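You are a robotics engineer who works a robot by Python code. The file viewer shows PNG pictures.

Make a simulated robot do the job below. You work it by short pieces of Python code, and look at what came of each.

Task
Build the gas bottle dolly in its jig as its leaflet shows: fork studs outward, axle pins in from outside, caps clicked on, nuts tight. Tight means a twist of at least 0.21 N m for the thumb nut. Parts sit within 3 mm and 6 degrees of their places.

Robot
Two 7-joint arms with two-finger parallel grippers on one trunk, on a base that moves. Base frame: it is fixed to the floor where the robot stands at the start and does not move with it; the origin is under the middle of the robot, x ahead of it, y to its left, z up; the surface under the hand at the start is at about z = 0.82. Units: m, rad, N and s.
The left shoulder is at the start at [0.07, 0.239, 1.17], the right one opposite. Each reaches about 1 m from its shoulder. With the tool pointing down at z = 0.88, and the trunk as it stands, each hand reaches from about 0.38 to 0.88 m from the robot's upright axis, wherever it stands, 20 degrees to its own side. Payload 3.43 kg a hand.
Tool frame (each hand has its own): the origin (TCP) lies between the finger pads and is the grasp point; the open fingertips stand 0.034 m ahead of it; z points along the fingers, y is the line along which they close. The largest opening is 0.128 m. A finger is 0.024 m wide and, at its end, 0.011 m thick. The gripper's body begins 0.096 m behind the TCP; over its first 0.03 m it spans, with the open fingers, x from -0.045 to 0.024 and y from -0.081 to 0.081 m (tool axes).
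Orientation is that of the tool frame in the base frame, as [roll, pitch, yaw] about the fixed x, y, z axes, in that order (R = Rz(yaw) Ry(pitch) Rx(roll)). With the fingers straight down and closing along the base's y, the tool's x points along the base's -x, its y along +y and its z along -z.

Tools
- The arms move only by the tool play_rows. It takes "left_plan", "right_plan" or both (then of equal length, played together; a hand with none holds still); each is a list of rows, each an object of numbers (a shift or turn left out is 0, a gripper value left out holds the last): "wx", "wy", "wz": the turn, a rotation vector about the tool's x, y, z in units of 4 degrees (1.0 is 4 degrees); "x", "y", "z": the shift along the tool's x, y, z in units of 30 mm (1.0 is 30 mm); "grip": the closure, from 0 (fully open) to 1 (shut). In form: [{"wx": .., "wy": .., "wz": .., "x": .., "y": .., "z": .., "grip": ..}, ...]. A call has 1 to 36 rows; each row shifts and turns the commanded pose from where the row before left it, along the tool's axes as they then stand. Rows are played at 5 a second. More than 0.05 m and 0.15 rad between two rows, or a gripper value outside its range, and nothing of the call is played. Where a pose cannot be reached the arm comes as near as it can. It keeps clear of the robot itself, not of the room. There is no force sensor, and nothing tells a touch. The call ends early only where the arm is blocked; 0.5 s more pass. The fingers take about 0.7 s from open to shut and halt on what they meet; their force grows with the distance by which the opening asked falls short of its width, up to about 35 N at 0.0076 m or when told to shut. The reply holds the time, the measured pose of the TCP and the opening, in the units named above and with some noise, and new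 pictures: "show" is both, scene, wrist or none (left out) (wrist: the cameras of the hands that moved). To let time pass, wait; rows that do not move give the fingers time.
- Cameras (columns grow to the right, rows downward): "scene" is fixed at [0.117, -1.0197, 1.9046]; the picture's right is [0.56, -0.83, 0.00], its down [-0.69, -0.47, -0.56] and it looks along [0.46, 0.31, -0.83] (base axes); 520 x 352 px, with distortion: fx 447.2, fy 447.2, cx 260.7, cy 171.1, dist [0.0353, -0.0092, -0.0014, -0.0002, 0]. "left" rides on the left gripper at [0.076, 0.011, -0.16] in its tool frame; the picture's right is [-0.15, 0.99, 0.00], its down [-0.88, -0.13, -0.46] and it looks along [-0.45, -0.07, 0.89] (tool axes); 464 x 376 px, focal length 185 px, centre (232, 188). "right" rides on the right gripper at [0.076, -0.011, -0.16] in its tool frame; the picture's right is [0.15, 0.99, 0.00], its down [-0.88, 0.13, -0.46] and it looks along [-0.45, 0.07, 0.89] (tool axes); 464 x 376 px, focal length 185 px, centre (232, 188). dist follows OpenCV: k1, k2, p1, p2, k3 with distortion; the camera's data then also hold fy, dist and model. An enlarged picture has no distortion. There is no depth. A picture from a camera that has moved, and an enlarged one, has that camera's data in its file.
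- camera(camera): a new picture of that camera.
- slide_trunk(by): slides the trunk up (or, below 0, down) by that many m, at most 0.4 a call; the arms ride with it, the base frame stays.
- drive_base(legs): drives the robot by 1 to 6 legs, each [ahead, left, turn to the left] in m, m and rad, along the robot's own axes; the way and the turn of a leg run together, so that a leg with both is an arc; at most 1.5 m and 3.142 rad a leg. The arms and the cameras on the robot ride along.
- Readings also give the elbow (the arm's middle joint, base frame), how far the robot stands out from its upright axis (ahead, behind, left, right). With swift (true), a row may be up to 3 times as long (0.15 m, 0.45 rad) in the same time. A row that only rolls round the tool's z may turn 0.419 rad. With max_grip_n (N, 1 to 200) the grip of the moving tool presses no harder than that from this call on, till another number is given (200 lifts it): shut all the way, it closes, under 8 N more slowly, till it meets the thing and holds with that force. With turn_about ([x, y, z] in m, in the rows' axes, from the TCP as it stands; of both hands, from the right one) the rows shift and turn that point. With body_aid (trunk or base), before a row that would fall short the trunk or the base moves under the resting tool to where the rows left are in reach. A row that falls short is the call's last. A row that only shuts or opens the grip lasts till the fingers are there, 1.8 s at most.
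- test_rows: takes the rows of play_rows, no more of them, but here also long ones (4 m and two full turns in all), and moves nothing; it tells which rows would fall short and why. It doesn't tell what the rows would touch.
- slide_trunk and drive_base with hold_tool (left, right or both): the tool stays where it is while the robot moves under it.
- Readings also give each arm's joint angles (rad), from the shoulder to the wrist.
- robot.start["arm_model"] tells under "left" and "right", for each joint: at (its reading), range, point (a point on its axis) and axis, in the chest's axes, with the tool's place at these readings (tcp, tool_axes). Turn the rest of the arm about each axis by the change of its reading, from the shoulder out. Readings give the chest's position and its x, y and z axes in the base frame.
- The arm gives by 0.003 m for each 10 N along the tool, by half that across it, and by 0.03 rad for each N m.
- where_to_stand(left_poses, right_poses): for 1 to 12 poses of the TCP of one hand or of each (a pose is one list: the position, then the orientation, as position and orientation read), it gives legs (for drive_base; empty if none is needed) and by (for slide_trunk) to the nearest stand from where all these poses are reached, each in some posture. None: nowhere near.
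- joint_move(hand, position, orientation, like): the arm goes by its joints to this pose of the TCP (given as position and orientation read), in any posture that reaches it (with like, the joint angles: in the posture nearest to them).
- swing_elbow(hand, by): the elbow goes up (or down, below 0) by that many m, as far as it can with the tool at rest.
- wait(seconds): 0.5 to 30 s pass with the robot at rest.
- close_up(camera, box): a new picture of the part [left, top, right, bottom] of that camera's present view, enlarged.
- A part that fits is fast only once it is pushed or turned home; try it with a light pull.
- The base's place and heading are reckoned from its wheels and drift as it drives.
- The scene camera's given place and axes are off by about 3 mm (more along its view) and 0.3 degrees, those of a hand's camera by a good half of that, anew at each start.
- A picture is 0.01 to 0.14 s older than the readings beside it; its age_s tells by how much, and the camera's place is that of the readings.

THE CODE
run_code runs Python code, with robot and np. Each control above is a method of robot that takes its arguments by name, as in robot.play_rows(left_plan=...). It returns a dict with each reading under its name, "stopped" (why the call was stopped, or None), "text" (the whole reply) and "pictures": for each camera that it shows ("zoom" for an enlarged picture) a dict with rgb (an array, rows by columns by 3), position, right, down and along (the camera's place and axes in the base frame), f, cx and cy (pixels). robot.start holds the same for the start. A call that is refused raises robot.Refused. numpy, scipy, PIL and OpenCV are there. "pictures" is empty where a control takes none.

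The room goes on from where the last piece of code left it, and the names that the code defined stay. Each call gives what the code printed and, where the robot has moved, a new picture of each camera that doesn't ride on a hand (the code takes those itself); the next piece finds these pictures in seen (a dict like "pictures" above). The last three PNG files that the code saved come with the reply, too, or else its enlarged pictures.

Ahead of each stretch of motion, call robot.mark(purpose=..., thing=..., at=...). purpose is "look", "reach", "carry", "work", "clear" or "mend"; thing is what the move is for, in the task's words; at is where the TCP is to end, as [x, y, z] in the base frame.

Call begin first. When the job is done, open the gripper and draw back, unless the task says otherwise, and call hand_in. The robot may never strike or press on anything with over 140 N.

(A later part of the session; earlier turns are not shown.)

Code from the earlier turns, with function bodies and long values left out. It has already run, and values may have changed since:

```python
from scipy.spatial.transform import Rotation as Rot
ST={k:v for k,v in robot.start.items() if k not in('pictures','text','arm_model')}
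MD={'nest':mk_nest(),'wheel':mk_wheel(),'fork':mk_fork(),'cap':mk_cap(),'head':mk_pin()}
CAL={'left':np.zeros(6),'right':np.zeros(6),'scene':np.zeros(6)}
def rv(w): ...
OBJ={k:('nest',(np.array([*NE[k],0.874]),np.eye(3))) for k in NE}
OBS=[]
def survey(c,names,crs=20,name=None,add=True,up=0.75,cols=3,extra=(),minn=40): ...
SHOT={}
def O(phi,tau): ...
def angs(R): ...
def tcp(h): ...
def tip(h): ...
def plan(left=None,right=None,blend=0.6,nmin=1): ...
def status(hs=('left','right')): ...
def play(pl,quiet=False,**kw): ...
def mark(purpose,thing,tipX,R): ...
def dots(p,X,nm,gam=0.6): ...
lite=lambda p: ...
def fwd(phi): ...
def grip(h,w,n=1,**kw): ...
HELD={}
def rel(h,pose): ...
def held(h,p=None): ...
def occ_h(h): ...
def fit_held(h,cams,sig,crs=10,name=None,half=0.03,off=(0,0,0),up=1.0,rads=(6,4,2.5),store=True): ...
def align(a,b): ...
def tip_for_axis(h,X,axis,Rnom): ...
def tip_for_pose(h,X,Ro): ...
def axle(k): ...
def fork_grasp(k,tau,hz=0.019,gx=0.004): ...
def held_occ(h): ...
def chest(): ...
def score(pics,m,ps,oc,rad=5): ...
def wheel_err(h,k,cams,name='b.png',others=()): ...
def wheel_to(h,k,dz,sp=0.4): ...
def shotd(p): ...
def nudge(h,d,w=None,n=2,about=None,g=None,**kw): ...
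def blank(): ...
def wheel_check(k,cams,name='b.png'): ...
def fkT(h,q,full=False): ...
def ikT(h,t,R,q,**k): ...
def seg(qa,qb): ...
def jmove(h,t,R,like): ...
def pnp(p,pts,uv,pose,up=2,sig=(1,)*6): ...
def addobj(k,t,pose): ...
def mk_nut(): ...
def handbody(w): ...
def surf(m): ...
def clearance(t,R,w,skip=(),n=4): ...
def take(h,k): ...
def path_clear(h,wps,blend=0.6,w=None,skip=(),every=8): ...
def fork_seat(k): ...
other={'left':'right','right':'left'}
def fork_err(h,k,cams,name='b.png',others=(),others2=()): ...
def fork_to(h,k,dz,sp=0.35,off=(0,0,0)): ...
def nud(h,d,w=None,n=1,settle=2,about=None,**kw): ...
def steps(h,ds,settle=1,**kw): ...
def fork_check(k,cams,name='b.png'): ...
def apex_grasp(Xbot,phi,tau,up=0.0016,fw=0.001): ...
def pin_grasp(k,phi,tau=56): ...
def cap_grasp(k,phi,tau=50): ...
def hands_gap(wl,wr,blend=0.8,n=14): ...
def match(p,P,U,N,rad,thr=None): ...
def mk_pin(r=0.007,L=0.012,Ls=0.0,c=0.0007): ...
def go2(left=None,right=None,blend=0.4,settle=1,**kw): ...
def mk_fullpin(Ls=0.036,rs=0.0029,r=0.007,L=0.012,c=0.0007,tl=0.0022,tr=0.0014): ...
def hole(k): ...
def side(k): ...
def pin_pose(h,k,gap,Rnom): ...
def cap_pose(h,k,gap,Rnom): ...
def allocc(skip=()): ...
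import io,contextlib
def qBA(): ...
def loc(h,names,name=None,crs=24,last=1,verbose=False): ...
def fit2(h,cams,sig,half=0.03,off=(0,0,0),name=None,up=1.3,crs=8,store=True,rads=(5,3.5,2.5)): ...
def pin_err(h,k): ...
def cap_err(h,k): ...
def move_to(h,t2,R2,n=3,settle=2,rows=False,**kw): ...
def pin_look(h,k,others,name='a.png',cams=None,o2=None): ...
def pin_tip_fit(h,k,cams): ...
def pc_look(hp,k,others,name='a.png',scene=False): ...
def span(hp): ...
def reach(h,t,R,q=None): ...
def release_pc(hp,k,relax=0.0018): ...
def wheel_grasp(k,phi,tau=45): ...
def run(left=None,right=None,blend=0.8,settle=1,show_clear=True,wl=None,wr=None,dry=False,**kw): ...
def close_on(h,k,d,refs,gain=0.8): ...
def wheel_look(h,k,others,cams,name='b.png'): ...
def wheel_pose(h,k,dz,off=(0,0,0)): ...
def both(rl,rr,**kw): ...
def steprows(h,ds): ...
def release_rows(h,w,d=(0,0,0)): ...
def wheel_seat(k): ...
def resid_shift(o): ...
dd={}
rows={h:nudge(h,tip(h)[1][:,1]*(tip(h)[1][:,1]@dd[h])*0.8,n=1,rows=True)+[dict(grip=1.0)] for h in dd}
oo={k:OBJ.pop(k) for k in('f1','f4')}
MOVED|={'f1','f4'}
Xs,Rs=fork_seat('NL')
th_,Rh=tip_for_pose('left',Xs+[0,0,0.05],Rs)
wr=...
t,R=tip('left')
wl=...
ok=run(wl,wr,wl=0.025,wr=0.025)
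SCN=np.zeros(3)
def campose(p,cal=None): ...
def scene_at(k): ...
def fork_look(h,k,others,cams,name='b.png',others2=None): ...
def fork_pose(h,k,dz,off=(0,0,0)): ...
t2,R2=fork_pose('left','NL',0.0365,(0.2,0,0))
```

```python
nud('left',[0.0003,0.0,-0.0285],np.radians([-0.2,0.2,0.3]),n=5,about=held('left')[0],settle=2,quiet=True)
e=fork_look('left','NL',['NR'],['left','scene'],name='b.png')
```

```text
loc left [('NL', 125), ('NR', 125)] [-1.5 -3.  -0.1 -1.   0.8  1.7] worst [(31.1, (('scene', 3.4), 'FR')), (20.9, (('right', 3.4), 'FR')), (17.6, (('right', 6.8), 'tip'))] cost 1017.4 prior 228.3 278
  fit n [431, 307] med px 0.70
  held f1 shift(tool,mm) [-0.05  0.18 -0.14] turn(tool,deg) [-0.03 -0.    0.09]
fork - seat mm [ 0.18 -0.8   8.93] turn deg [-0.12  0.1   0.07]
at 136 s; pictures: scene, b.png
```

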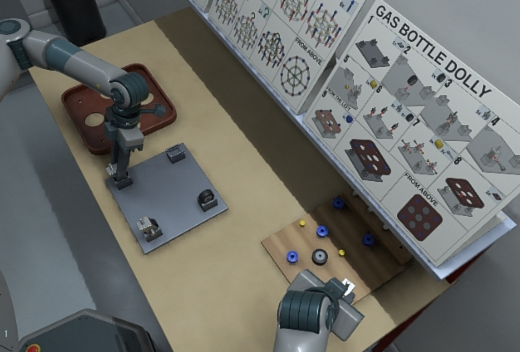

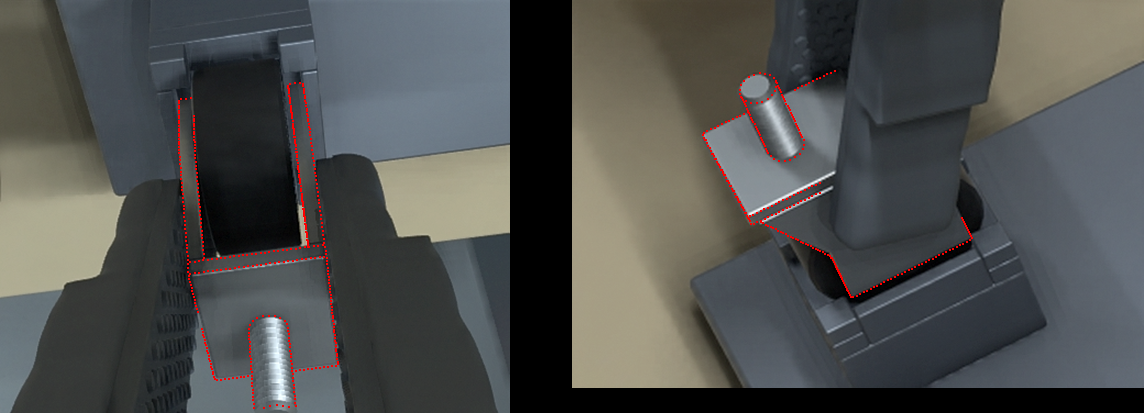

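```python
play({'left_plan':steprows('left',[(-0.1,0.5,-3.0),(-0.1,0.4,-1.6),(0,0.3,-1.0)])+[{}]},quiet=True)
e=fork_look('left','NL',['NR'],['left','scene'],name=None)
```

```text
loc left [('NL', 139), ('NR', 124)] [-0.9 -3.2  1.1 -2.6  0.9  0.8] worst [(31.4, (('scene', 3.4), 'FR')), (21.2, (('right', 3.4), 'FR')), (16.6, (('right', 6.8), 'tip'))] cost 1035.7 prior 238.4 280
  fit n [415, 258] med px 0.74
  held f1 shift(tool,mm) [ 0.2  -0.22 -0.02] turn(tool,deg) [0.16 0.21 0.04]
fork - seat mm [-0.55  0.32  3.11] turn deg [-0.04 -0.06 -0.03]
at 137 s; pictures: scene, z.png
```

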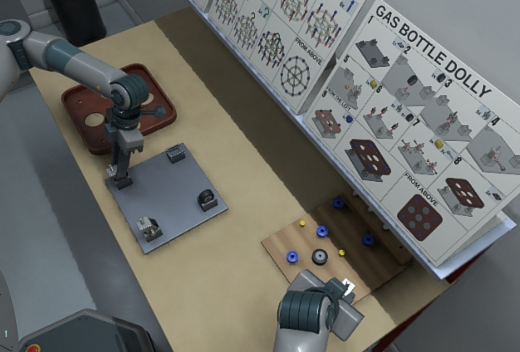

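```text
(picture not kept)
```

```python
def seat_fork(h,k,d):
    play({h+'_plan':steprows(h,[d])+[{}]+release_rows(h,0.042)},quiet=True);del HELD[h];OBJ['F'+k]=('fork',fork_seat(k))
seat_fork('left','NL',(0.2,-0.2,-3.3))
t,R=tip('left')
wl=[(t-0.05*R[:,2],R,None,0.4),(t+[0.045,0.005,0.09],R,None,0.6),(np.array([0.66,-0.07,1.0]),O(125,-15),0.05,0.8),(np.array([0.71,-0.09,0.975]),O(90,-40),0.05,0.6)]
Xs,Rs=fork_seat('FR');th_,Rh=tip_for_pose('right',Xs+[0,0,0.05],Rs);print(th_,angs(Rh))
t,R=tip('right')
wr=[(np.array([0.80,-0.68,1.005]),O(12,35),None,0.3),(np.array([0.745,-0.48,1.01]),O(2,35),None,0.6),(th_+[0,-0.02,0.045],Rh,None,0.6),(th_,Rh,None,0.3)]
mark('carry','fork',th_,Rh)
ok=run(wl,wr,wr=0.025)
if ok:
    loc('left',['NL','FR','NR']);scene_at('NL');fork_check('NL',['left','scene'],name='a.png')
    e=fork_look('right','FR',['FL'],['right','left'],others2=['NR','FL'])
```

```text
[ 0.7247 -0.2966  0.9373] [-0.11 35.05 -0.28]
left: 7:FNL2/999 7:FNL2/999 7:FNL2/999 23:FNL0/999 58:FNL0/999 69:FNL0/999 70:FNL0/999 70:FNL0/999 69:FNL0/999 66:FNL0/999 65:FNL0/999 78:FNL0/999 74:FNL0/999 77:FNL0/999 81:WNL0/999 86:WNL0/999 87:FL0/999 82:FL0/999
right: 88:shelf5/81f5 89:shelf5/82f5 94:shelf5/85f5 101:shelf5/88f5 108:f50/90f5 112:f50/91f5 117:f50/92f5 124:f52/115f5 136:f52/127f5 109:WFR1/122FR 77:WFR0/93WFR 65:WFR0/70WFR 60:WFR0/61WFR 48:WFR0/45WFR 33:WFR0/26WFR 25:WFR0/16WFR
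gap [474, 467, 440, 405, 363, 323, 287, 249, 213, 181, 156, 141, 130, 129]
test 28 rows: every row is in reach
left tip [ 0.7091 -0.0856  0.9735] [ 90.02 -39.79  -0.18] open 0.0499 q [ 1.36  1.24 -1.25  1.72 -1.03  1.32 -1.05] elb [0.4  0.24 1.14]
right tip [ 0.7267 -0.2974  0.9365] [-0.22 35.13 -0.24] open 0.0248 q [ 1.74 -0.   -1.77  1.83 -2.06  1.46 -1.33] elb [ 0.58 -0.63  1.23]
  loc left [('NL', 147), ('FR', 145), ('NR', 140)] [-0.2 -1.9 -0.3 -2.7  0.3 -2.3] worst [(31.9, (('scene', 3.4), 'FR')), (21.2, (('right', 3.4), 'FR')), (17.0, (('right', 6.8), 'tip'))] cost 1052.9 prior 243.8 283
  fit n [456, 277] med px 0.55
fork NL - seat [-0.59  0.35  0.17] [-0.36  0.74 -0.01]
  loc right [('FR', 147), ('FL', 135)] [ 0.6 -1.   0.1 -0.9 -0.2  0. ] worst [(33.3, (('scene', 3.4), 'FR')), (21.3, (('right', 3.4), 'FR')), (15.6, (('right', 6.8), 'tip'))] cost 1062.5 prior 245.9 285
  loc left [('FR', 142), ('NR', 128), ('FL', 135)] [-0.  -2.  -0.1 -2.3  0.5 -2.7] worst [(33.7, (('scene', 3.4), 'FR')), (21.2, (('right', 3.4), 'FR')), (15.7, (('right', 6.8), 'tip'))] cost 1072.4 prior 246.9 288
  fit n [430, 211] med px 0.55
  held f4 shift(tool,mm) [ 0.18 -0.17 -0.61] turn(tool,deg) [-0.03 -0.17 -0.  ]
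fork - seat mm [ 2.15 -2.11 49.73] turn deg [ 0.01 -0.26 -0.09]
at 145 s; pictures: scene, a.png, b.png
```

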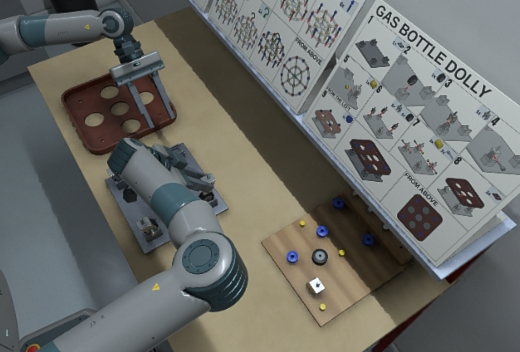

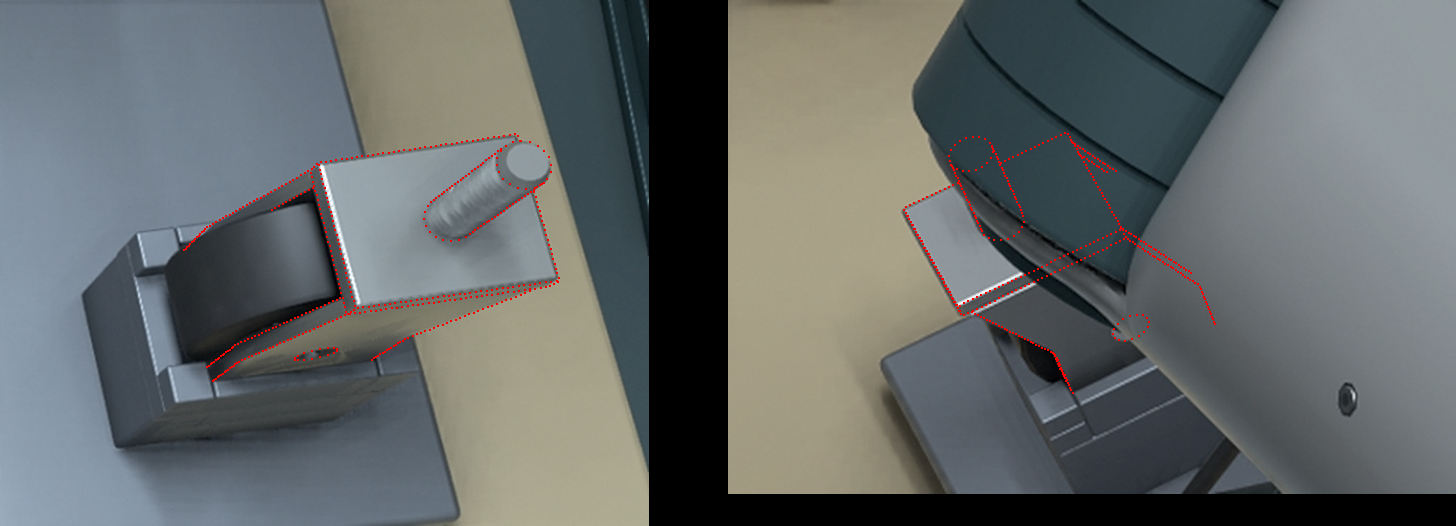

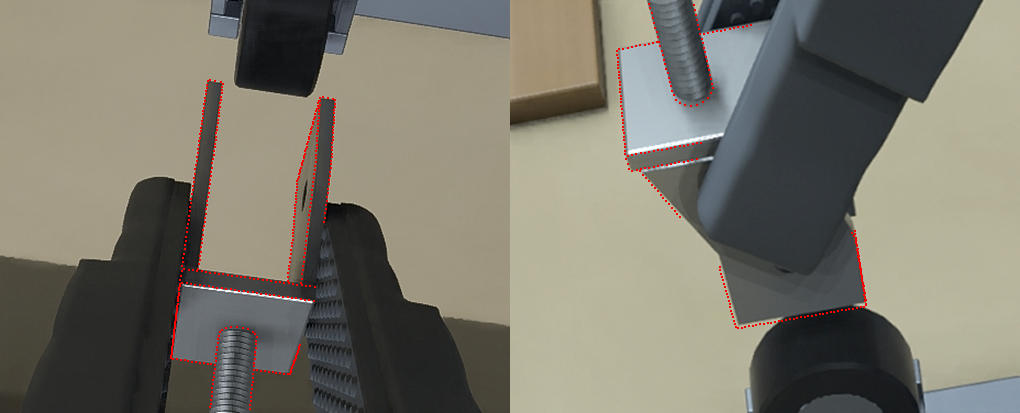

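```python
_loc=loc
def loc(h,names,name=None,crs=24,last=1,verbose=False):
    o=other[h];ex=sum([held_occ(a) for a in HELD],[])+[(handbody(ST[o+'_opening']),tcp(o))]
    with contextlib.redirect_stdout(io.StringIO()) as f:ob=survey(h,names,crs=crs,name=name,up=0.8,extra=ex)
    w=qBA()
    if verbose:print(f.getvalue())
    wv=float(w.split('[(')[1].split(',')[0])
    print('  loc',h,[(o_[1],len(o_[2])) for o_ in ob],np.round(SHOT.get((h,ST['clock']),np.zeros(6))*1e3,1),w if wv>50 else '');return ob
t2,R2=fork_pose('right','FR',0.0365,(0.3,-0.5,0));mark('carry','fork',t2,R2)
move_to('right',t2,R2,n=3,settle=2,quiet=True)
e=fork_look('right','FR',['FL'],['right','left'],others2=['NR','FL'],name=None)
```

```text
loc right [('FR', 131), ('FL', 134)] [ 1.8 -1.3  1.2 -0.7 -1.6 -0.2] 
  loc left [('FR', 140), ('NR', 130), ('FL', 137)] [ 0.4 -2.3 -0.5 -1.1  0.  -2.2] 
  fit n [428, 247] med px 0.74
  held f4 shift(tool,mm) [ 0.01 -0.06 -0.2 ] turn(tool,deg) [0.06 0.18 0.01]
fork - seat mm [-0.1   0.37 36.43] turn deg [-0.05  0.07 -0.18]
at 146 s; pictures: scene, z.png
```

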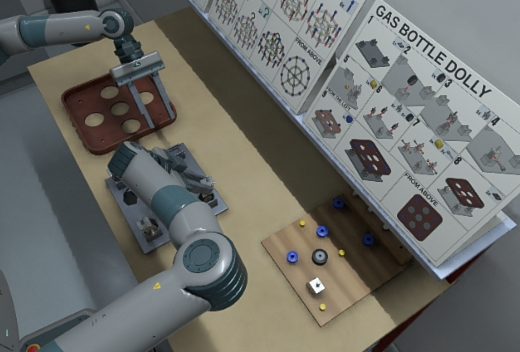

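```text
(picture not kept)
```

```python
nud('right',[0.0,-0.0004,-0.028],None,n=5,settle=2,quiet=True)
e=fork_look('right','FR',['FL'],['right','left'],others2=['NR','FL'],name='b.png')
```

```text
loc right [('FR', 155), ('FL', 130)] [ 1.2 -0.8  0.5 -1.7 -0.6  0.3] 
  loc left [('FR', 141), ('NR', 131), ('FL', 137)] [ 0.2 -2.4 -0.7 -1.  -0.2 -2.1] 
  fit n [355, 257] med px 0.64
  held f4 shift(tool,mm) [ 0.02 -0.09  0.29] turn(tool,deg) [ 0.21  0.26 -0.  ]
fork - seat mm [-0.64 -1.29  8.78] turn deg [-0.19  0.2  -0.32]
at 147 s; pictures: scene, b.png
```

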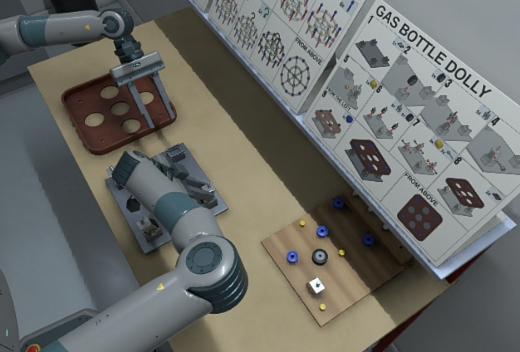

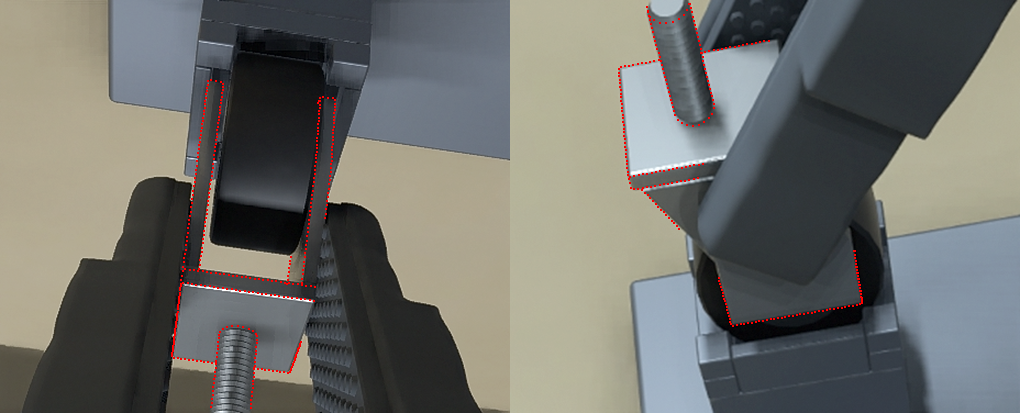

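```python
play({'right_plan':steprows('right',[(0.4,0.7,-2.9),(0.2,0.4,-1.6),(0.1,0.3,-1.0)])+[{}]},quiet=True)
e=fork_look('right','FR',['FL'],['right','left'],others2=['NR','FL'],name=None)
```

```text
loc right [('FR', 144), ('FL', 130)] [ 1.4 -1.2  0.  -0.5 -0.5 -1.2] 
  loc left [('FR', 126), ('NR', 131), ('FL', 136)] [ 0.3 -2.3 -0.8 -1.4  0.2 -2.2] 
  fit n [346, 209] med px 0.72
  held f4 shift(tool,mm) [ 0.15 -0.02 -0.23] turn(tool,deg) [ 0.01 -0.09  0.09]
fork - seat mm [0.65 0.58 3.09] turn deg [-0.25  0.15 -0.34]
at 148 s; pictures: scene, z.png
```

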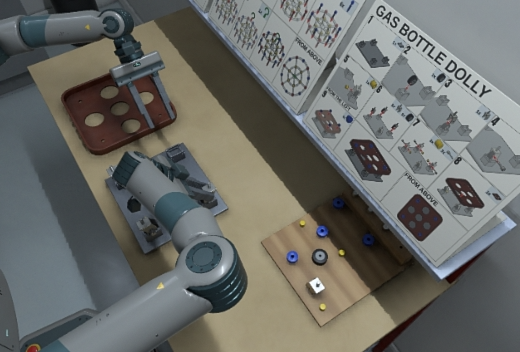

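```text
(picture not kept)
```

```python
seat_fork('right','FR',(-0.4,-0.4,-3.3))
t,R=tip('right');t2=t+[-0.03,-0.01,0.075]
mark('clear','fork',t2,R)
go2(None,[(t-0.035*R[:,2]+[0,0,0.012],R,None,0.4),(t2,R,None,0.6)],settle=0,quiet=True)
loc('right',['FR','FL']);loc('left',['FR','NR','FL']);fork_check('FR',['left','right'],name='a.png')
for phi in(-55,-45,-35):
    g,R=wheel_grasp('w2',phi);print(phi,clearance(g,R,0.05,['w2'],3),reach('left',g,R,[1.4,0.1,-1.7,1.3,-2.2,0.8,-2.2]))
g2,R2_=wheel_grasp('w2',-42);p2=g2-0.07*R2_[:,2]+[0,0,0.015]
wl=[(np.array([0.72,-0.14,1.01]),O(70,-25),0.05,0.35),(np.array([0.76,-0.32,1.02]),O(5,20),0.05,0.85),(p2+[-0.035,0.04,0.05],O(-40,44),0.05,0.8),(p2,R2_,0.05,0.4)]
wr=[(np.array([0.69,-0.48,1.015]),O(0,36),0.035),(np.array([0.72,-0.70,1.02]),O(0,45),0.03),(np.array([0.76,-0.78,1.0]),O(0,55),0.03,0.3)]
run(wl,wr,dry=True)
```

```text
loc right [('FR', 129), ('FL', 134)] [ 1.2 -0.4 -0.5 -0.4 -0.5 -0.2] 
  loc left [('FR', 141), ('NR', 130), ('FL', 137)] [-0.1 -2.2 -0.7 -1.5 -1.1 -2.6] 
  fit n [430, 485] med px 0.63
fork FR - seat [-0.15  0.7   0.22] [ 0.24 -0.39 -0.48]
-55 [(7.2, 'n2', 1), (15.6, 'n1', 3), (18.3, 'f5', 3)] (np.float64(0.1), array([ 1.55,  0.15, -1.95,  1.27, -1.87,  0.47, -2.61]))
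-45 [(11.6, 'n2', 1), (16.0, 'f5', 3), (18.1, 'n1', 3)] (np.float64(0.0), array([ 1.5 ,  0.14, -1.85,  1.33, -2.18,  0.65, -2.26]))
-35 [(12.8, 'f5', 3), (16.2, 'n2', 1), (19.4, 'n1', 3)] (np.float64(0.0), array([ 1.48,  0.11, -1.82,  1.36, -2.33,  0.82, -2.01]))
left: 82:FL0/999 82:FL0/999 83:FL0/999 86:FL0/999 90:FL0/999 88:shelf4/999 82:shelf4/999 78:shelf4/999 77:shelf4/999 79:shelf4/999 84:shelf4/999 91:shelf4/999 87:FFR0/999 83:FFR0/999 76:FFR0/999 58:FFR0/999 74:FFR1/999 96:FFR1/999 98:shelf5/999 83:FFR6/999 68:n10/999 45:n12/999 34:n12/999
right: 44:FFR0/999 47:FFR0/999 62:FFR0/999 97:FFR0/999 144:FNR4/999 170:PNR4/999 165:f50/999 157:f50/999 147:f50/999 135:f50/999 123:f50/999 112:f50/999 109:f50/999
gap [158, 161, 192, 236, 259, 246, 243, 249, 223, 198, 171, 157, 162, 164]
test 36 rows: every row is in reach
at 150 s; pictures: scene, a.png
```

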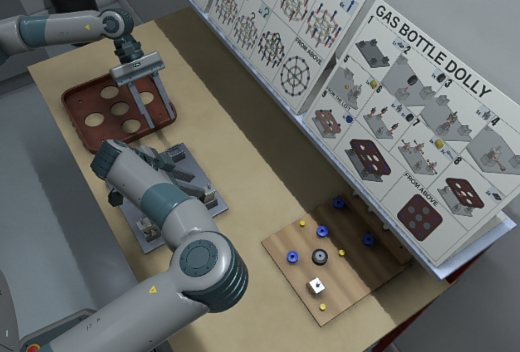

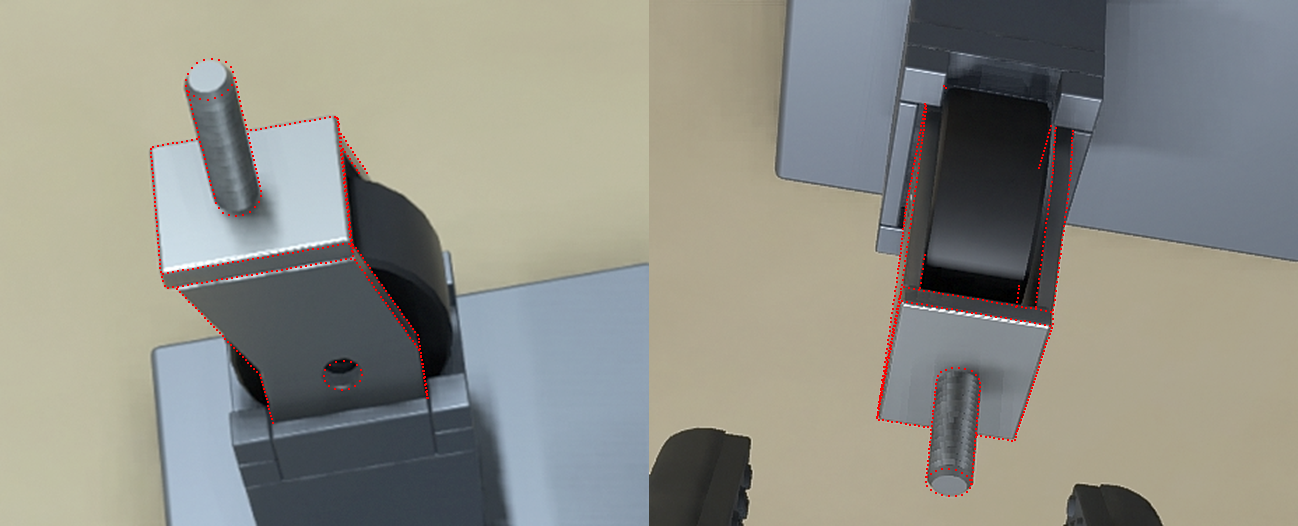

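```python
mark('reach','wheel',p2,R2_)
ok=run(wl,wr,show_clear=False)
loc('left',['w2','f5','c3','c4'])
g2,R2_=wheel_grasp('w2',-42);g2=g2+0.001*fwd(-42);mark('reach','wheel',g2,R2_)
wl=[(g2-0.025*R2_[:,2]+[0,0,0.003],R2_,0.05,0.4),(g2,R2_,0.05,0.25)]
path_clear('left',wl,skip=['w2'],every=14,blend=0.4)
go2(wl,None,quiet=True)
loc('left',['w2','f5','c3','c4'],name='a.png')
g2=wheel_grasp('w2',-42)[0]+0.001*fwd(-42);t,R=tip('left');print('to go',(g2-t)*1e3,angs(R))
```

```text
gap [158, 161, 192, 236, 259, 246, 243, 249, 223, 198, 171, 157, 162, 164]
test 36 rows: every row is in reach
left tip [ 0.8478 -0.548   0.9042] [-41.92  45.14   0.45] open 0.0499 q [ 1.43  0.29 -1.57  1.62 -2.3   0.98 -2.25] elb [ 0.62 -0.09  1.11]
right tip [ 0.7556 -0.7811  0.9993] [-0.26 54.76 -0.09] open 0.0301 q [ 1.76  1.2  -1.84  2.22 -2.48  0.98 -1.88] elb [ 0.3  -1.02  1.2 ]
  loc left [('w2', 160), ('f5', 122), ('c3', 77), ('c4', 78)] [-1.9  2.2  0.6  0.4  0.4 -0.3] 
33:n12/999 33:n12/999 28:n12/999 26:n12/999 25:n12/999 22:n20/999 17:n20/999 17:n20/999 17:n20/999 14:n21/999 12:n21/999
  loc left [('w2', 153), ('f5', 129), ('c3', 60), ('c4', 76)] [-1.   1.8  2.1 -0.7 -0.4 -0.7] 
to go [ 1.7557  0.7114 -0.4053] [-41.8   45.07   0.04]
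at 161 s; pictures: scene, a.png
```

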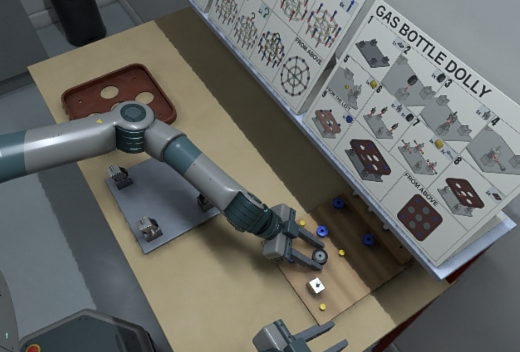

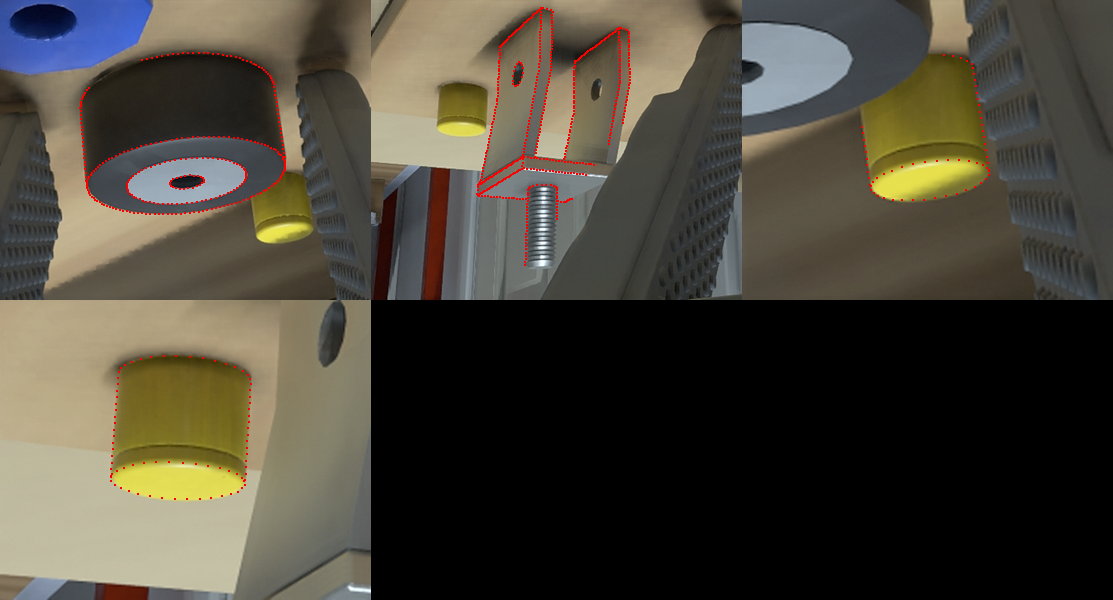

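```python
close_on('left','w2',g2-t,['f5','c4','c3'])
fit2('left',['left'],(0.001,0.002,0.0007,0.03,0.02,0.03),crs=12);print(HELD['left'][2][0],HELD['left'][2][1][:,2])
for phi in(-10,0,10,20):
    g,R=pin_grasp('p3',phi,57);print(phi,clearance(g,R,0.028,['p3','rack']),clearance(g+[0,0,0.046],R,0.014,['p3'],2),clearance(g-0.06*R[:,2]+[0,0,0.005],R,0.03,['p3'],2))
Xa,Rn=axle('FL');th_,Rh=tip_for_axis('left',Xa+[0,0,0.02],Rn[:,1],O(90,-45))
t,R=tip('left')
wl=[(t+[-0.008,0.008,0.035],R,None,0.45),(np.array([0.83,-0.52,0.965]),O(-38,42),None,0.6),(np.array([0.78,-0.36,1.025]),O(0,22),None,0.9),(np.array([0.735,-0.17,1.0]),O(68,-25)),(th_+[0,0.002,0.035],Rh,None,0.8),(th_,Rh,None,0.35)]
gp,Rp_=pin_grasp('p3',0,57);pp=gp-0.06*Rp_[:,2]+[0,0,0.008]
t,R=tip('right')
wr=[(t+[0.02,0.005,0],R,0.03,0.06),(np.array([0.89,-0.68,0.995]),O(0,56),0.03,0.55),(pp,Rp_,0.03,0.35)]
run(wl,wr,dry=True,wl=0.039);blank()
```

```text
loc left [('f5', 121), ('c4', 67), ('c3', 32)] [-1.8  2.5  0.4  0.2  0.9  0.3] 
opening 0.0383
  fit n [305] med px 0.47
  held w2 shift(tool,mm) [-0.17  0.46 -0.24] turn(tool,deg) [ 0.19  0.05 -0.24]
[0.0033 0.     0.    ] [-0.7092  0.0004 -0.705 ]
-10 [(16.8, 'p2', 1), (27.4, 'f5', 6), (35.9, 'n3', 1), (51.7, 'shelf', 8)] [(18.8, 'shelf', 5), (33.6, 'rack', 0)] [(40.2, 'rack', 0), (42.0, 'p2', 0)]
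0 [(17.9, 'f5', 6), (18.2, 'p2', 1), (35.6, 'n3', 1), (47.2, 'n1', 6)] [(23.8, 'shelf', 5), (33.7, 'p2', 0)] [(37.5, 'f5', 6), (45.9, 'n3', 0)]
10 [(18.5, 'f5', 6), (22.8, 'p2', 1), (34.9, 'n3', 1), (52.4, 'shelf', 8)] [(18.5, 'shelf', 8), (32.8, 'p2', 0)] [(36.6, 'f5', 6), (40.1, 'rack', 2)]
20 [(20.9, 'f5', 6), (23.1, 'p2', 0), (33.5, 'n3', 1), (41.0, 'shelf', 8)] [(8.0, 'shelf', 8), (32.1, 'p2', 0)] [(31.8, 'rack', 2), (36.8, 'shelf', 8)]
left: 15:n21/27f5 16:n21/27f5 21:n20/24n1 40:f52/40n1 54:n12/73n1 75:shelf4/98f5 80:shelf5/119n1 89:shelf5/107FFR 88:FFR0/90FFR 70:FFR0/80FFR 79:FFR0/76FFR 83:FFR0/71FFR 79:shelf4/67FFR 71:shelf4/63FFR 66:shelf4/71FFR 65:shelf4/88FFR 69:shelf4/97FL 64:FL0/75FL 44:FL0/52FL 26:FL2/28FL 14:FL0/11FL
right: 112:f50/999 112:f50/999 109:f50/999 106:f50/999 102:f50/999 99:f50/999 92:f50/999 70:f50/999 81:f51/999 97:f51/999 94:shelf5/999 73:shelf5/999 59:shelf5/999 58:shelf5/999 57:shelf5/999 55:n30/999 42:f56/999 39:f56/999
gap [160, 157, 156, 155, 184, 212, 222, 244, 292, 358, 401, 435, 450, 450]
test 33 rows: every row is in reach
at 162 s; pictures: scene, z.png
```

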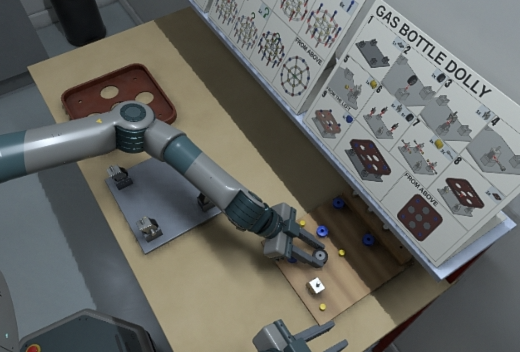

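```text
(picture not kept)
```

```python
mark('carry','wheel',th_,Rh)
ok=run(wl,wr,show_clear=False)
def wheel_look(h,k,others,cams,name='b.png'):
    loc(h,[k]+list(others));scene_at(k)
    ps=fit2(h,cams,(0.0004,0.0003,0.0004,0.01,0.015,0.01),name=name,up=1.0,half=0.034)
    Xa,Rn=axle(k);print('wheel - seat mm',np.round((ps[0]-Xa)*1e3,2),'axis',ps[1][:,2]);return ps[0]-Xa
e=wheel_look('left','FL',['NL','FR'],['left','scene'])
def loc_pins(h,names,name=None):
    r_=OBJ.pop('rack')
    try:loc(h,names,name=name,crs=16)
    finally:OBJ['rack']=r_
loc_pins('right',['p3','p2','p1','c3'],name='a.png')
```

```text
gap [160, 157, 156, 155, 184, 212, 222, 244, 292, 358, 401, 435, 450, 450]
test 33 rows: every row is in reach
left tip [ 0.7205 -0.1093  0.894 ] [ 89.68 -44.41   0.07] open 0.0383 q [ 1.12  1.19 -1.18  1.66 -1.03  1.19 -1.18] elb [0.41 0.22 1.1 ]
right tip [ 1.0093 -0.6212  0.9259] [-0.   56.86  0.04] open 0.0301 q [ 1.54  0.5  -1.78  1.39 -2.54  0.8  -1.83] elb [ 0.53 -0.83  1.15]
  loc left [('FL', 124), ('NL', 158), ('FR', 131)] [-1.9 -2.3  0.  -2.1  1.6 -0.6] 
  fit n [312, 228] med px 0.51
  held w2 shift(tool,mm) [ 0.53 -0.06 -1.04] turn(tool,deg) [ 0.09  0.37 -0.15]
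wheel - seat mm [ 1.06 -3.19 21.25] axis [0.0001 1.     0.0003]
  loc right [('p3', 80), ('p2', 76), ('p1', 69), ('c3', 74)] [ 0.7  0.4  0.   0.  -0.2  0.2]
at 170 s; pictures: scene, b.png, a.png
```

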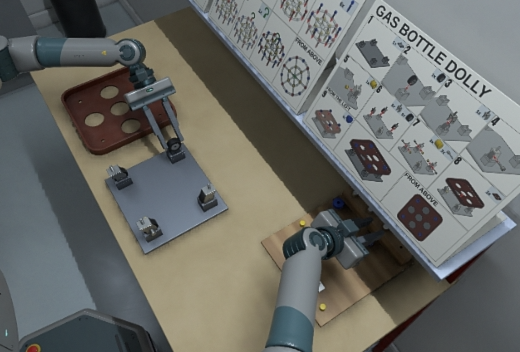

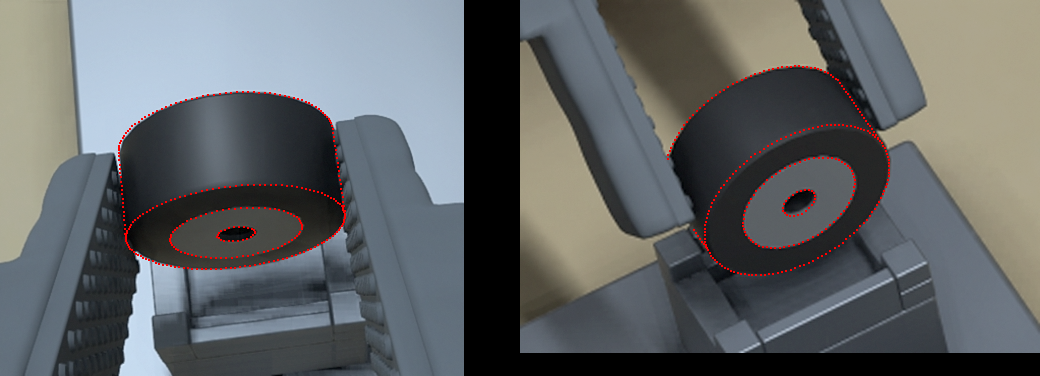

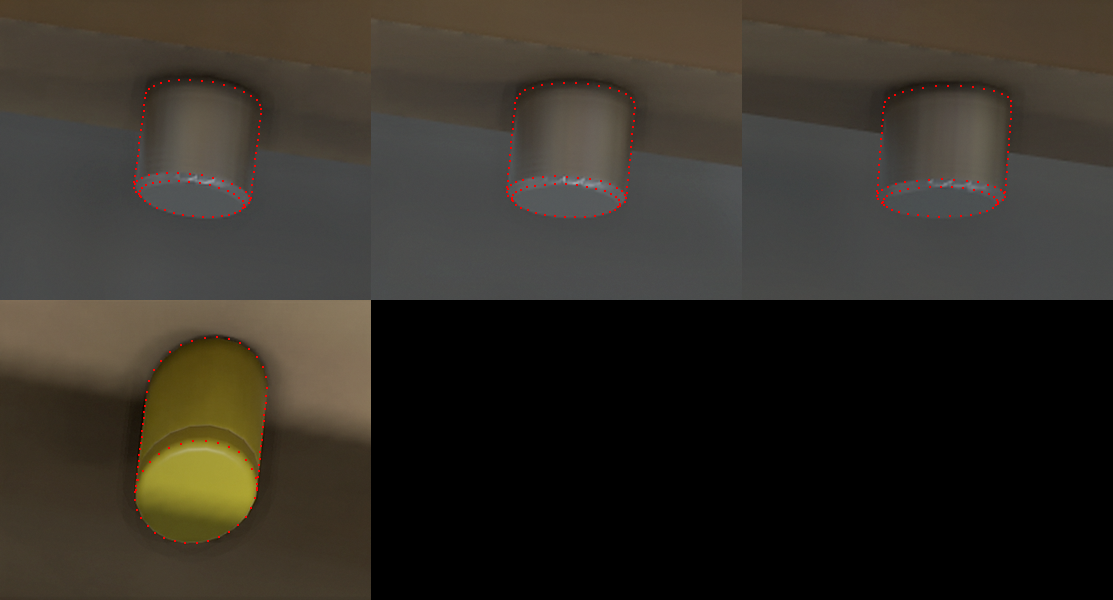

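```python
t2,R2=wheel_pose('left','FL',0.0085,(0.2,0.2,0));rl=move_to('left',t2,R2,n=3,settle=2,rows=True)
def pin_grasp(k,phi,tau=57): return apex_grasp(OBJ[k][1][0],phi,tau,up=0.0018,fw=0.0002)
gp,Rp_=pin_grasp('p3',0)
rr=plan(right=[(gp-0.02*Rp_[:,2]+[0,0,0.002],Rp_,0.028,0.35),(gp,Rp_,0.028,0.2)],blend=0.4)['right_plan']+[{}]
mark('carry','wheel',t2,R2);both(rl,rr)
e=wheel_look('left','FL',['NL','FR'],['left','scene'],name=None)
loc_pins('right',['p3','p2','p1','c3'],name='a.png')
gp,Rp_=pin_grasp('p3',0);t,R=tip('right');print('to go',(gp-t)*1e3,angs(R))
```

```text
loc left [('FL', 122), ('NL', 157), ('FR', 137)] [-0.8 -1.9  0.4 -1.1  1.3 -1.5] 
  fit n [316, 243] med px 0.50
  held w2 shift(tool,mm) [ 0.02  0.06 -0.08] turn(tool,deg) [-0.01 -0.04  0.02]
wheel - seat mm [-0.23  0.23  9.34] axis [0.0006 1.     0.0005]
  loc right [('p3', 52), ('p2', 44), ('p1', 36), ('c3', 44)] [ 0.9  1.2 -0.7  1.3  0.6  1. ] 
to go [-1.8656 -1.0818 -0.6205] [-0.02 56.96  0.1 ]
at 172 s; pictures: scene, a.png
```

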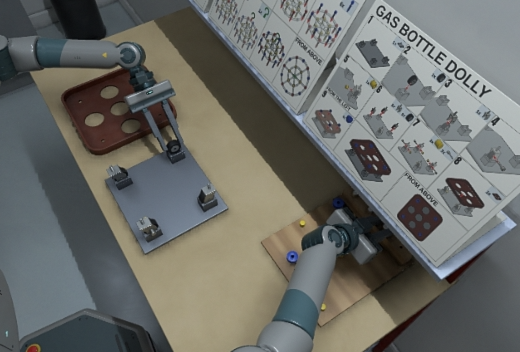

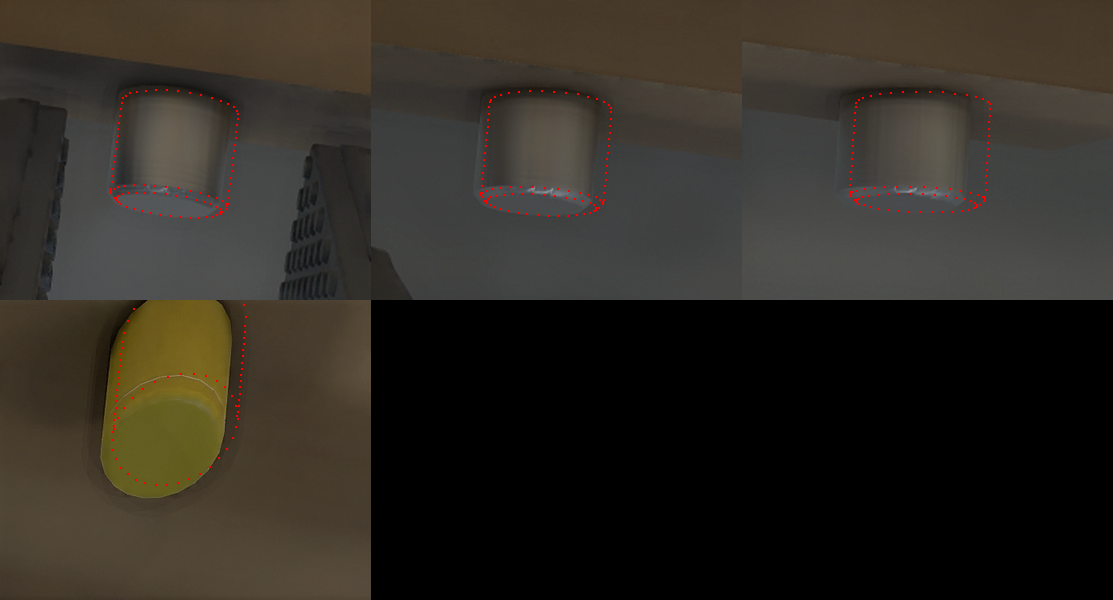

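```python
def drop_shot(h):
    OBS[:]=[o for o in OBS if o[0]['shot']!=(h,ST['clock'])];SHOT.pop((h,ST['clock']),None)
drop_shot('right')
r_=OBJ.pop('rack');loc('right',['p3','p2','p1','c3','c1'],name='a.png',crs=32,verbose=True);OBJ['rack']=r_
gp,Rp_=pin_grasp('p3',0);t,R=tip('right');print('to go',(gp-t)*1e3,angs(R))
```

```text
right p3 shift mm [ 2.  -1.7  0.5] n 81 / 96 med 0.56
right p2 shift mm [ 3.2 -1.3  0.1] n 76 / 96 med 0.52
right p1 shift mm [ 2.8 -1.4  0.2] n 72 / 96 med 0.62
right c3 shift mm [ 1.  -2.   1.6] n 64 / 68 med 0.37
c1 hidden 0

  loc right [('p3', 81), ('p2', 76), ('p1', 72), ('c3', 64)] [-1.2  1.8 -0.4  0.7  0.1  1.2] 
to go [ 0.5857 -1.6331 -1.1003] [-0.01 56.99  0.06]
at 172 s; pictures: a.png
```

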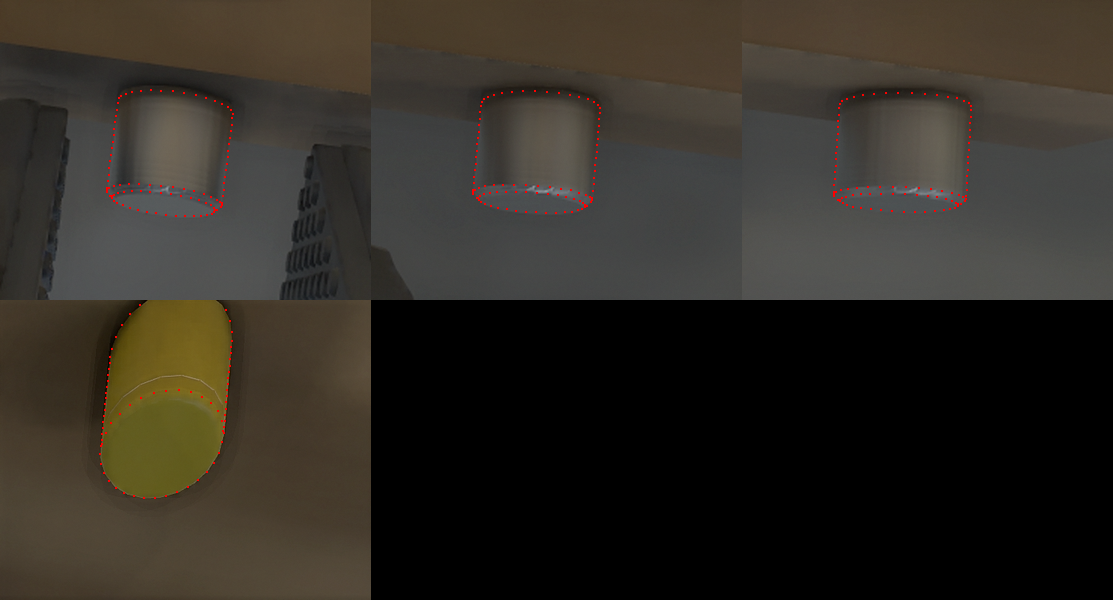

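```python
def loc_pins(h,names,name=None):
    r_=OBJ.pop('rack')
    try:loc(h,names,name=name,crs=36)
    finally:OBJ['rack']=r_
rl=steprows('left',[(0.1,0.0,-3.4),(0.1,0.2,-2.4)])+[{}]
rr=nudge('right',(gp-t)*0.85,n=1,rows=True)+[{},dict(grip=1.0),dict(grip=1.0)]
both(rl,rr)
e=wheel_look('left','FL',['NL','FR'],['left','scene'],name=None)
o=OBJ.pop('p3');MOVED.add('p3');loc_pins('right',['p2','p1','c3']);OBJ['p3']=o;take('right','p3');print(ST['right_opening'])
fit2('right',['right'],(0.001,0.001,0.0005,0.03,0.02,0.03),name='a.png',up=0.9,half=0.018,off=(0,0,0.006),crs=16);print(HELD['right'][2][0],HELD['right'][2][1][:,2])
```

```text
loc left [('FL', 165), ('NL', 152), ('FR', 139)] [-0.6 -2.2  0.4 -0.6  1.8 -1. ] worst [(50.1, (('scene', 3.4), 'FR')), (23.4, (('left', 3.4), 'NR')), (21.3, (('right', 3.4), 'FR'))] cost 1296.8 prior 313.3 336
  fit n [314, 239] med px 0.67
  held w2 shift(tool,mm) [ 0.04 -0.02  0.06] turn(tool,deg) [-0.03  0.1   0.02]
wheel - seat mm [ 0.48 -0.05  3.69] axis [ 0.001   1.     -0.0015]
  loc right [('p2', 78), ('p1', 55), ('c3', 74)] [-0.5 -0.   0.6  3.2 -1.2  1.2] worst [(50.5, (('scene', 3.4), 'FR')), (23.1, (('left', 3.4), 'NR')), (21.3, (('right', 3.4), 'FR'))] cost 1313.2 prior 316.7 339
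0.0124
  fit n [54] med px 0.65
  held p3 shift(tool,mm) [-0.39 -0.11  0.04] turn(tool,deg) [-0.13  0.61  0.2 ]
[0.012  0.0005 0.0001] [-0.8445 -0.0029 -0.5355]
at 173 s; pictures: scene, a.png
```

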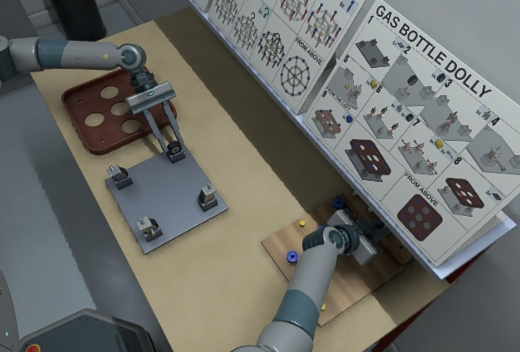

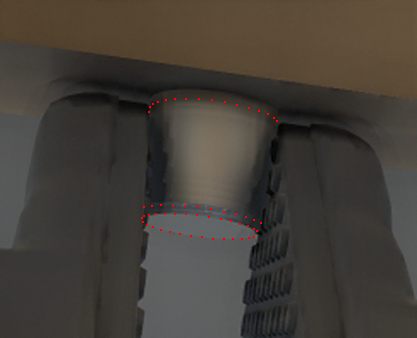

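```python
t,R=tip('left');rl=release_rows('left',0.055);del HELD['left'];OBJ['WFL']=('wheel',wheel_seat('FL'))
rl+=plan(left=[(t+[0,0.008,0.015],R,None,0.35),(t+[0,0.025,0.075],R,0.045,0.5)],blend=0.4)['left_plan']
tr,Rr_=tip('right');rr=plan(right=[(tr+[0,0,0.046],Rr_,None,0.22)],blend=0.4)['right_plan']
mark('carry','axle pin',tr+[0,0,0.046],Rr_);both(rl,rr);status()
HELD['right']=('p3',MD['pin'],HELD['right'][2])
fit2('right',['right'],(0.0005,0.0005,0.0005,0.02,0.01,0.02),name='b.png',up=0.9,half=0.034,off=(0,0,-0.014))
loc('left',['FL','NL','FR']);scene_at('FL');wheel_check('FL',['left','scene'],name='a.png')
def fork_grasp_rev(k,tau,hz=0.024,gx=0.006):
    X,R=OBJ[k][1];phi=np.degrees(np.arctan2(R[1,0],R[0,0]))+180;return X+R@[gx,0,hz],O(phi,-tau)
gL,RL=fork_grasp_rev('f5',33,0.024,0.008);pL=gL-0.06*RL[:,2]+[0,0.005,0.012];print(gL,angs(RL),clearance(gL,RL,0.038,['f5']))
t,R=tip('left')
wl=[(t+[0.01,-0.02,0.04],O(90,-42),0.04,0.25),(np.array([0.77,-0.30,1.02]),O(89,-36),0.04,0.7),(pL+[-0.005,0.06,0.06],RL,0.04,0.8),(pL,RL,0.04,0.4)]
tr,Rr_=tip('right')
wr=[(tr+[-0.06,-0.03,0.015],Rr_,None,0.55),(np.array([0.88,-0.74,1.0]),O(-3,54),None,0.85),(np.array([0.74,-0.79,1.01]),O(-25,35),None,0.8),(np.array([0.70,-0.78,1.01]),O(-35,25),None,0.15)]
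run(wl,wr,dry=True,wr=0.014)
```

```text
left tip [ 0.7167 -0.0811  0.9501] [ 89.87 -44.72   0.08] open 0.045 q [ 1.22  1.24 -1.18  1.64 -0.97  1.29 -1.18] elb [0.4  0.24 1.13]
right tip [ 1.0634 -0.6258  0.9296] [ 0.02 57.06  0.25] open 0.0124 q [ 1.56  0.39 -1.83  1.12 -2.4   0.66 -1.95] elb [ 0.55 -0.79  1.16]
  fit n [127] med px 0.54
  held p3 shift(tool,mm) [ 0.18 -0.12 -0.01] turn(tool,deg) [ 0.06  0.07 -0.11]
  loc left [('FL', 156), ('NL', 148), ('FR', 146)] [-1.  -2.1 -0.8 -1.5  1.3 -1.2] worst [(50.9, (('scene', 3.4), 'FR')), (23.3, (('left', 3.4), 'NR')), (21.4, (('scene', 3.4), 'NL'))] cost 1327.7 prior 322.0 342
  fit n [289, 253] med px 0.69
wheel FL - seat [0.3  0.1  0.32] axis [ 0.0023  0.9999 -0.0119]
[ 0.8217 -0.6463  0.8522] [ 87.75 -33.     0.  ] [(29.6, 'c4', 0), (48.6, 'shelf', 8), (57.4, 'n1', 1), (64.7, 'c3', 3)]
left: 50:WFL0/999 50:WFL0/999 55:WFL0/999 62:WFL0/999 60:WFL0/999 86:WFL1/999 94:shelf4/999 83:shelf4/999 68:FFR0/999 61:shelf4/999 50:shelf4/999 39:shelf4/999 28:shelf4/999 21:shelf4/999 20:shelf4/999 19:shelf4/999 19:shelf4/999
right: 23:shelf5/9rack 25:shelf5/10rack 33:shelf5/17rack 43:shelf5/50rack 49:shelf5/80c3 78:shelf5/73f5 99:shelf4/85f5 90:f50/94f5 110:f50/99f5 123:shelf4/102f5 123:shelf4/102f5 124:shelf4/103f5 127:shelf4/104f5 127:shelf4/108f5 128:shelf4/111f5 132:shelf4/115f5 131:shelf4/118f5 131:shelf4/119f5
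gap [476, 475, 477, 487, 467, 424, 379, 327, 270, 215, 165, 144, 125, 121]
test 27 rows: every row is in reach
at 175 s; pictures: scene, b.png, a.png
```

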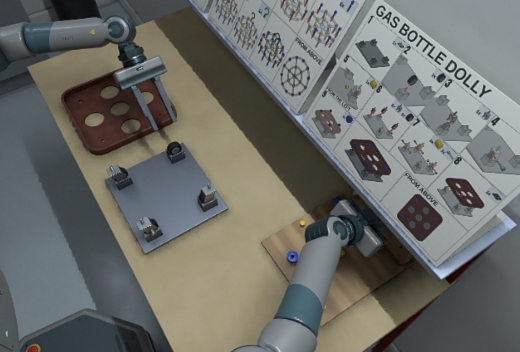

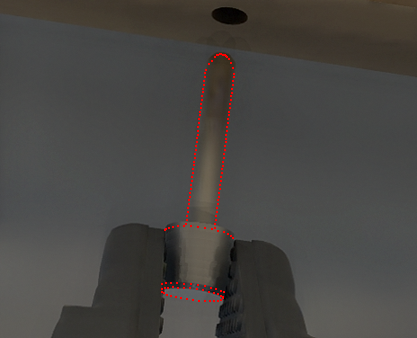

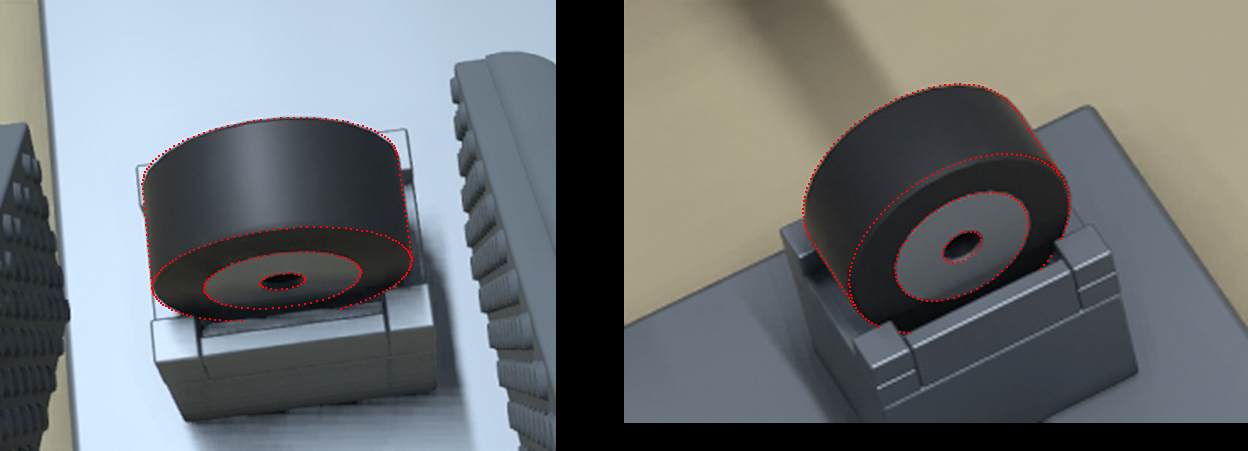

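```python
pL=gL-0.06*RL[:,2]+[-0.015,0.005,0.018]
wl=[(t+[0.01,-0.02,0.04],O(90,-42),0.04,0.25),(np.array([0.76,-0.30,1.02]),O(89,-36),0.04,0.7),(pL+[-0.02,0.06,0.055],RL,0.04,0.8),(pL,RL,0.04,0.4)]
mark('reach','fork',pL,RL)
ok=run(wl,wr,wr=0.014,show_clear=False)
loc('left',['f5','c4','c3','c1'])
gL,RL=fork_grasp_rev('f5',33,0.024,0.008)
wl=[(gL-0.055*RL[:,2]+[0,0.003,0.01],RL,0.04,0.2),(gL-0.02*RL[:,2],RL,0.038,0.3),(gL,RL,0.038,0.25)]
path_clear('left',wl,every=14,blend=0.4)
mark('reach','fork',gL,RL);go2(wl,None)
loc('left',['f5','c4','c3'],name='a.png')
gL,RL=fork_grasp_rev('f5',33,0.024,0.008);t,R=tip('left');print('to go',R.T@(gL-t)*1e3,angs(R))
```

```text
gap [476, 475, 477, 488, 469, 426, 379, 326, 266, 204, 153, 134, 116, 112]
test 27 rows: every row is in reach
left tip [ 0.8106 -0.6056  0.9215] [ 88.23 -33.04   0.01] open 0.0404 q [ 1.46  0.1  -1.42  1.11 -1.44  1.15 -0.57] elb [ 0.63 -0.17  1.13]
right tip [ 0.6984 -0.7813  1.0097] [-35.26  25.26  -0.12] open 0.0124 q [ 1.92  0.94 -1.79  2.04 -1.8   1.55 -1.54] elb [ 0.38 -0.97  1.26]
  loc left [('f5', 159), ('c4', 80), ('c3', 79)] [-0.4  2.5  0.1  2.2  0.6 -0.9] worst [(53.1, (('scene', 3.4), 'FR')), (25.2, (('left', 3.4), 'NR')), (22.3, (('scene', 3.4), 'NL'))] cost 1342.3 prior 325.2 345
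32:shelf4/999 31:shelf4/999 29:shelf4/999 25:shelf4/999 22:shelf4/999 20:shelf4/999 21:f50/999 15:f52/999 13:f50/999 6:f52/999 6:f52/999 6:f52/999 6:f52/999 6:f52/999
left tip [ 0.8235 -0.6474  0.8528] [ 87.42 -32.91  -0.05] open 0.0377 q [ 1.38 -0.05 -1.43  0.84 -1.44  1.1  -0.73] elb [ 0.61 -0.24  1.1 ]
  loc left [('f5', 133), ('c4', 78), ('c3', 78)] [-0.6  2.9  0.1  1.9  0.7 -1.4] worst [(56.3, (('scene', 3.4), 'FR')), (27.5, (('left', 3.4), 'NR')), (23.4, (('scene', 3.4), 'NL'))] cost 1360.8 prior 328.8 348
to go [-0.672   1.5293  0.2341] [ 87.39 -32.93  -0.04]
at 184 s; pictures: scene, a.png
```

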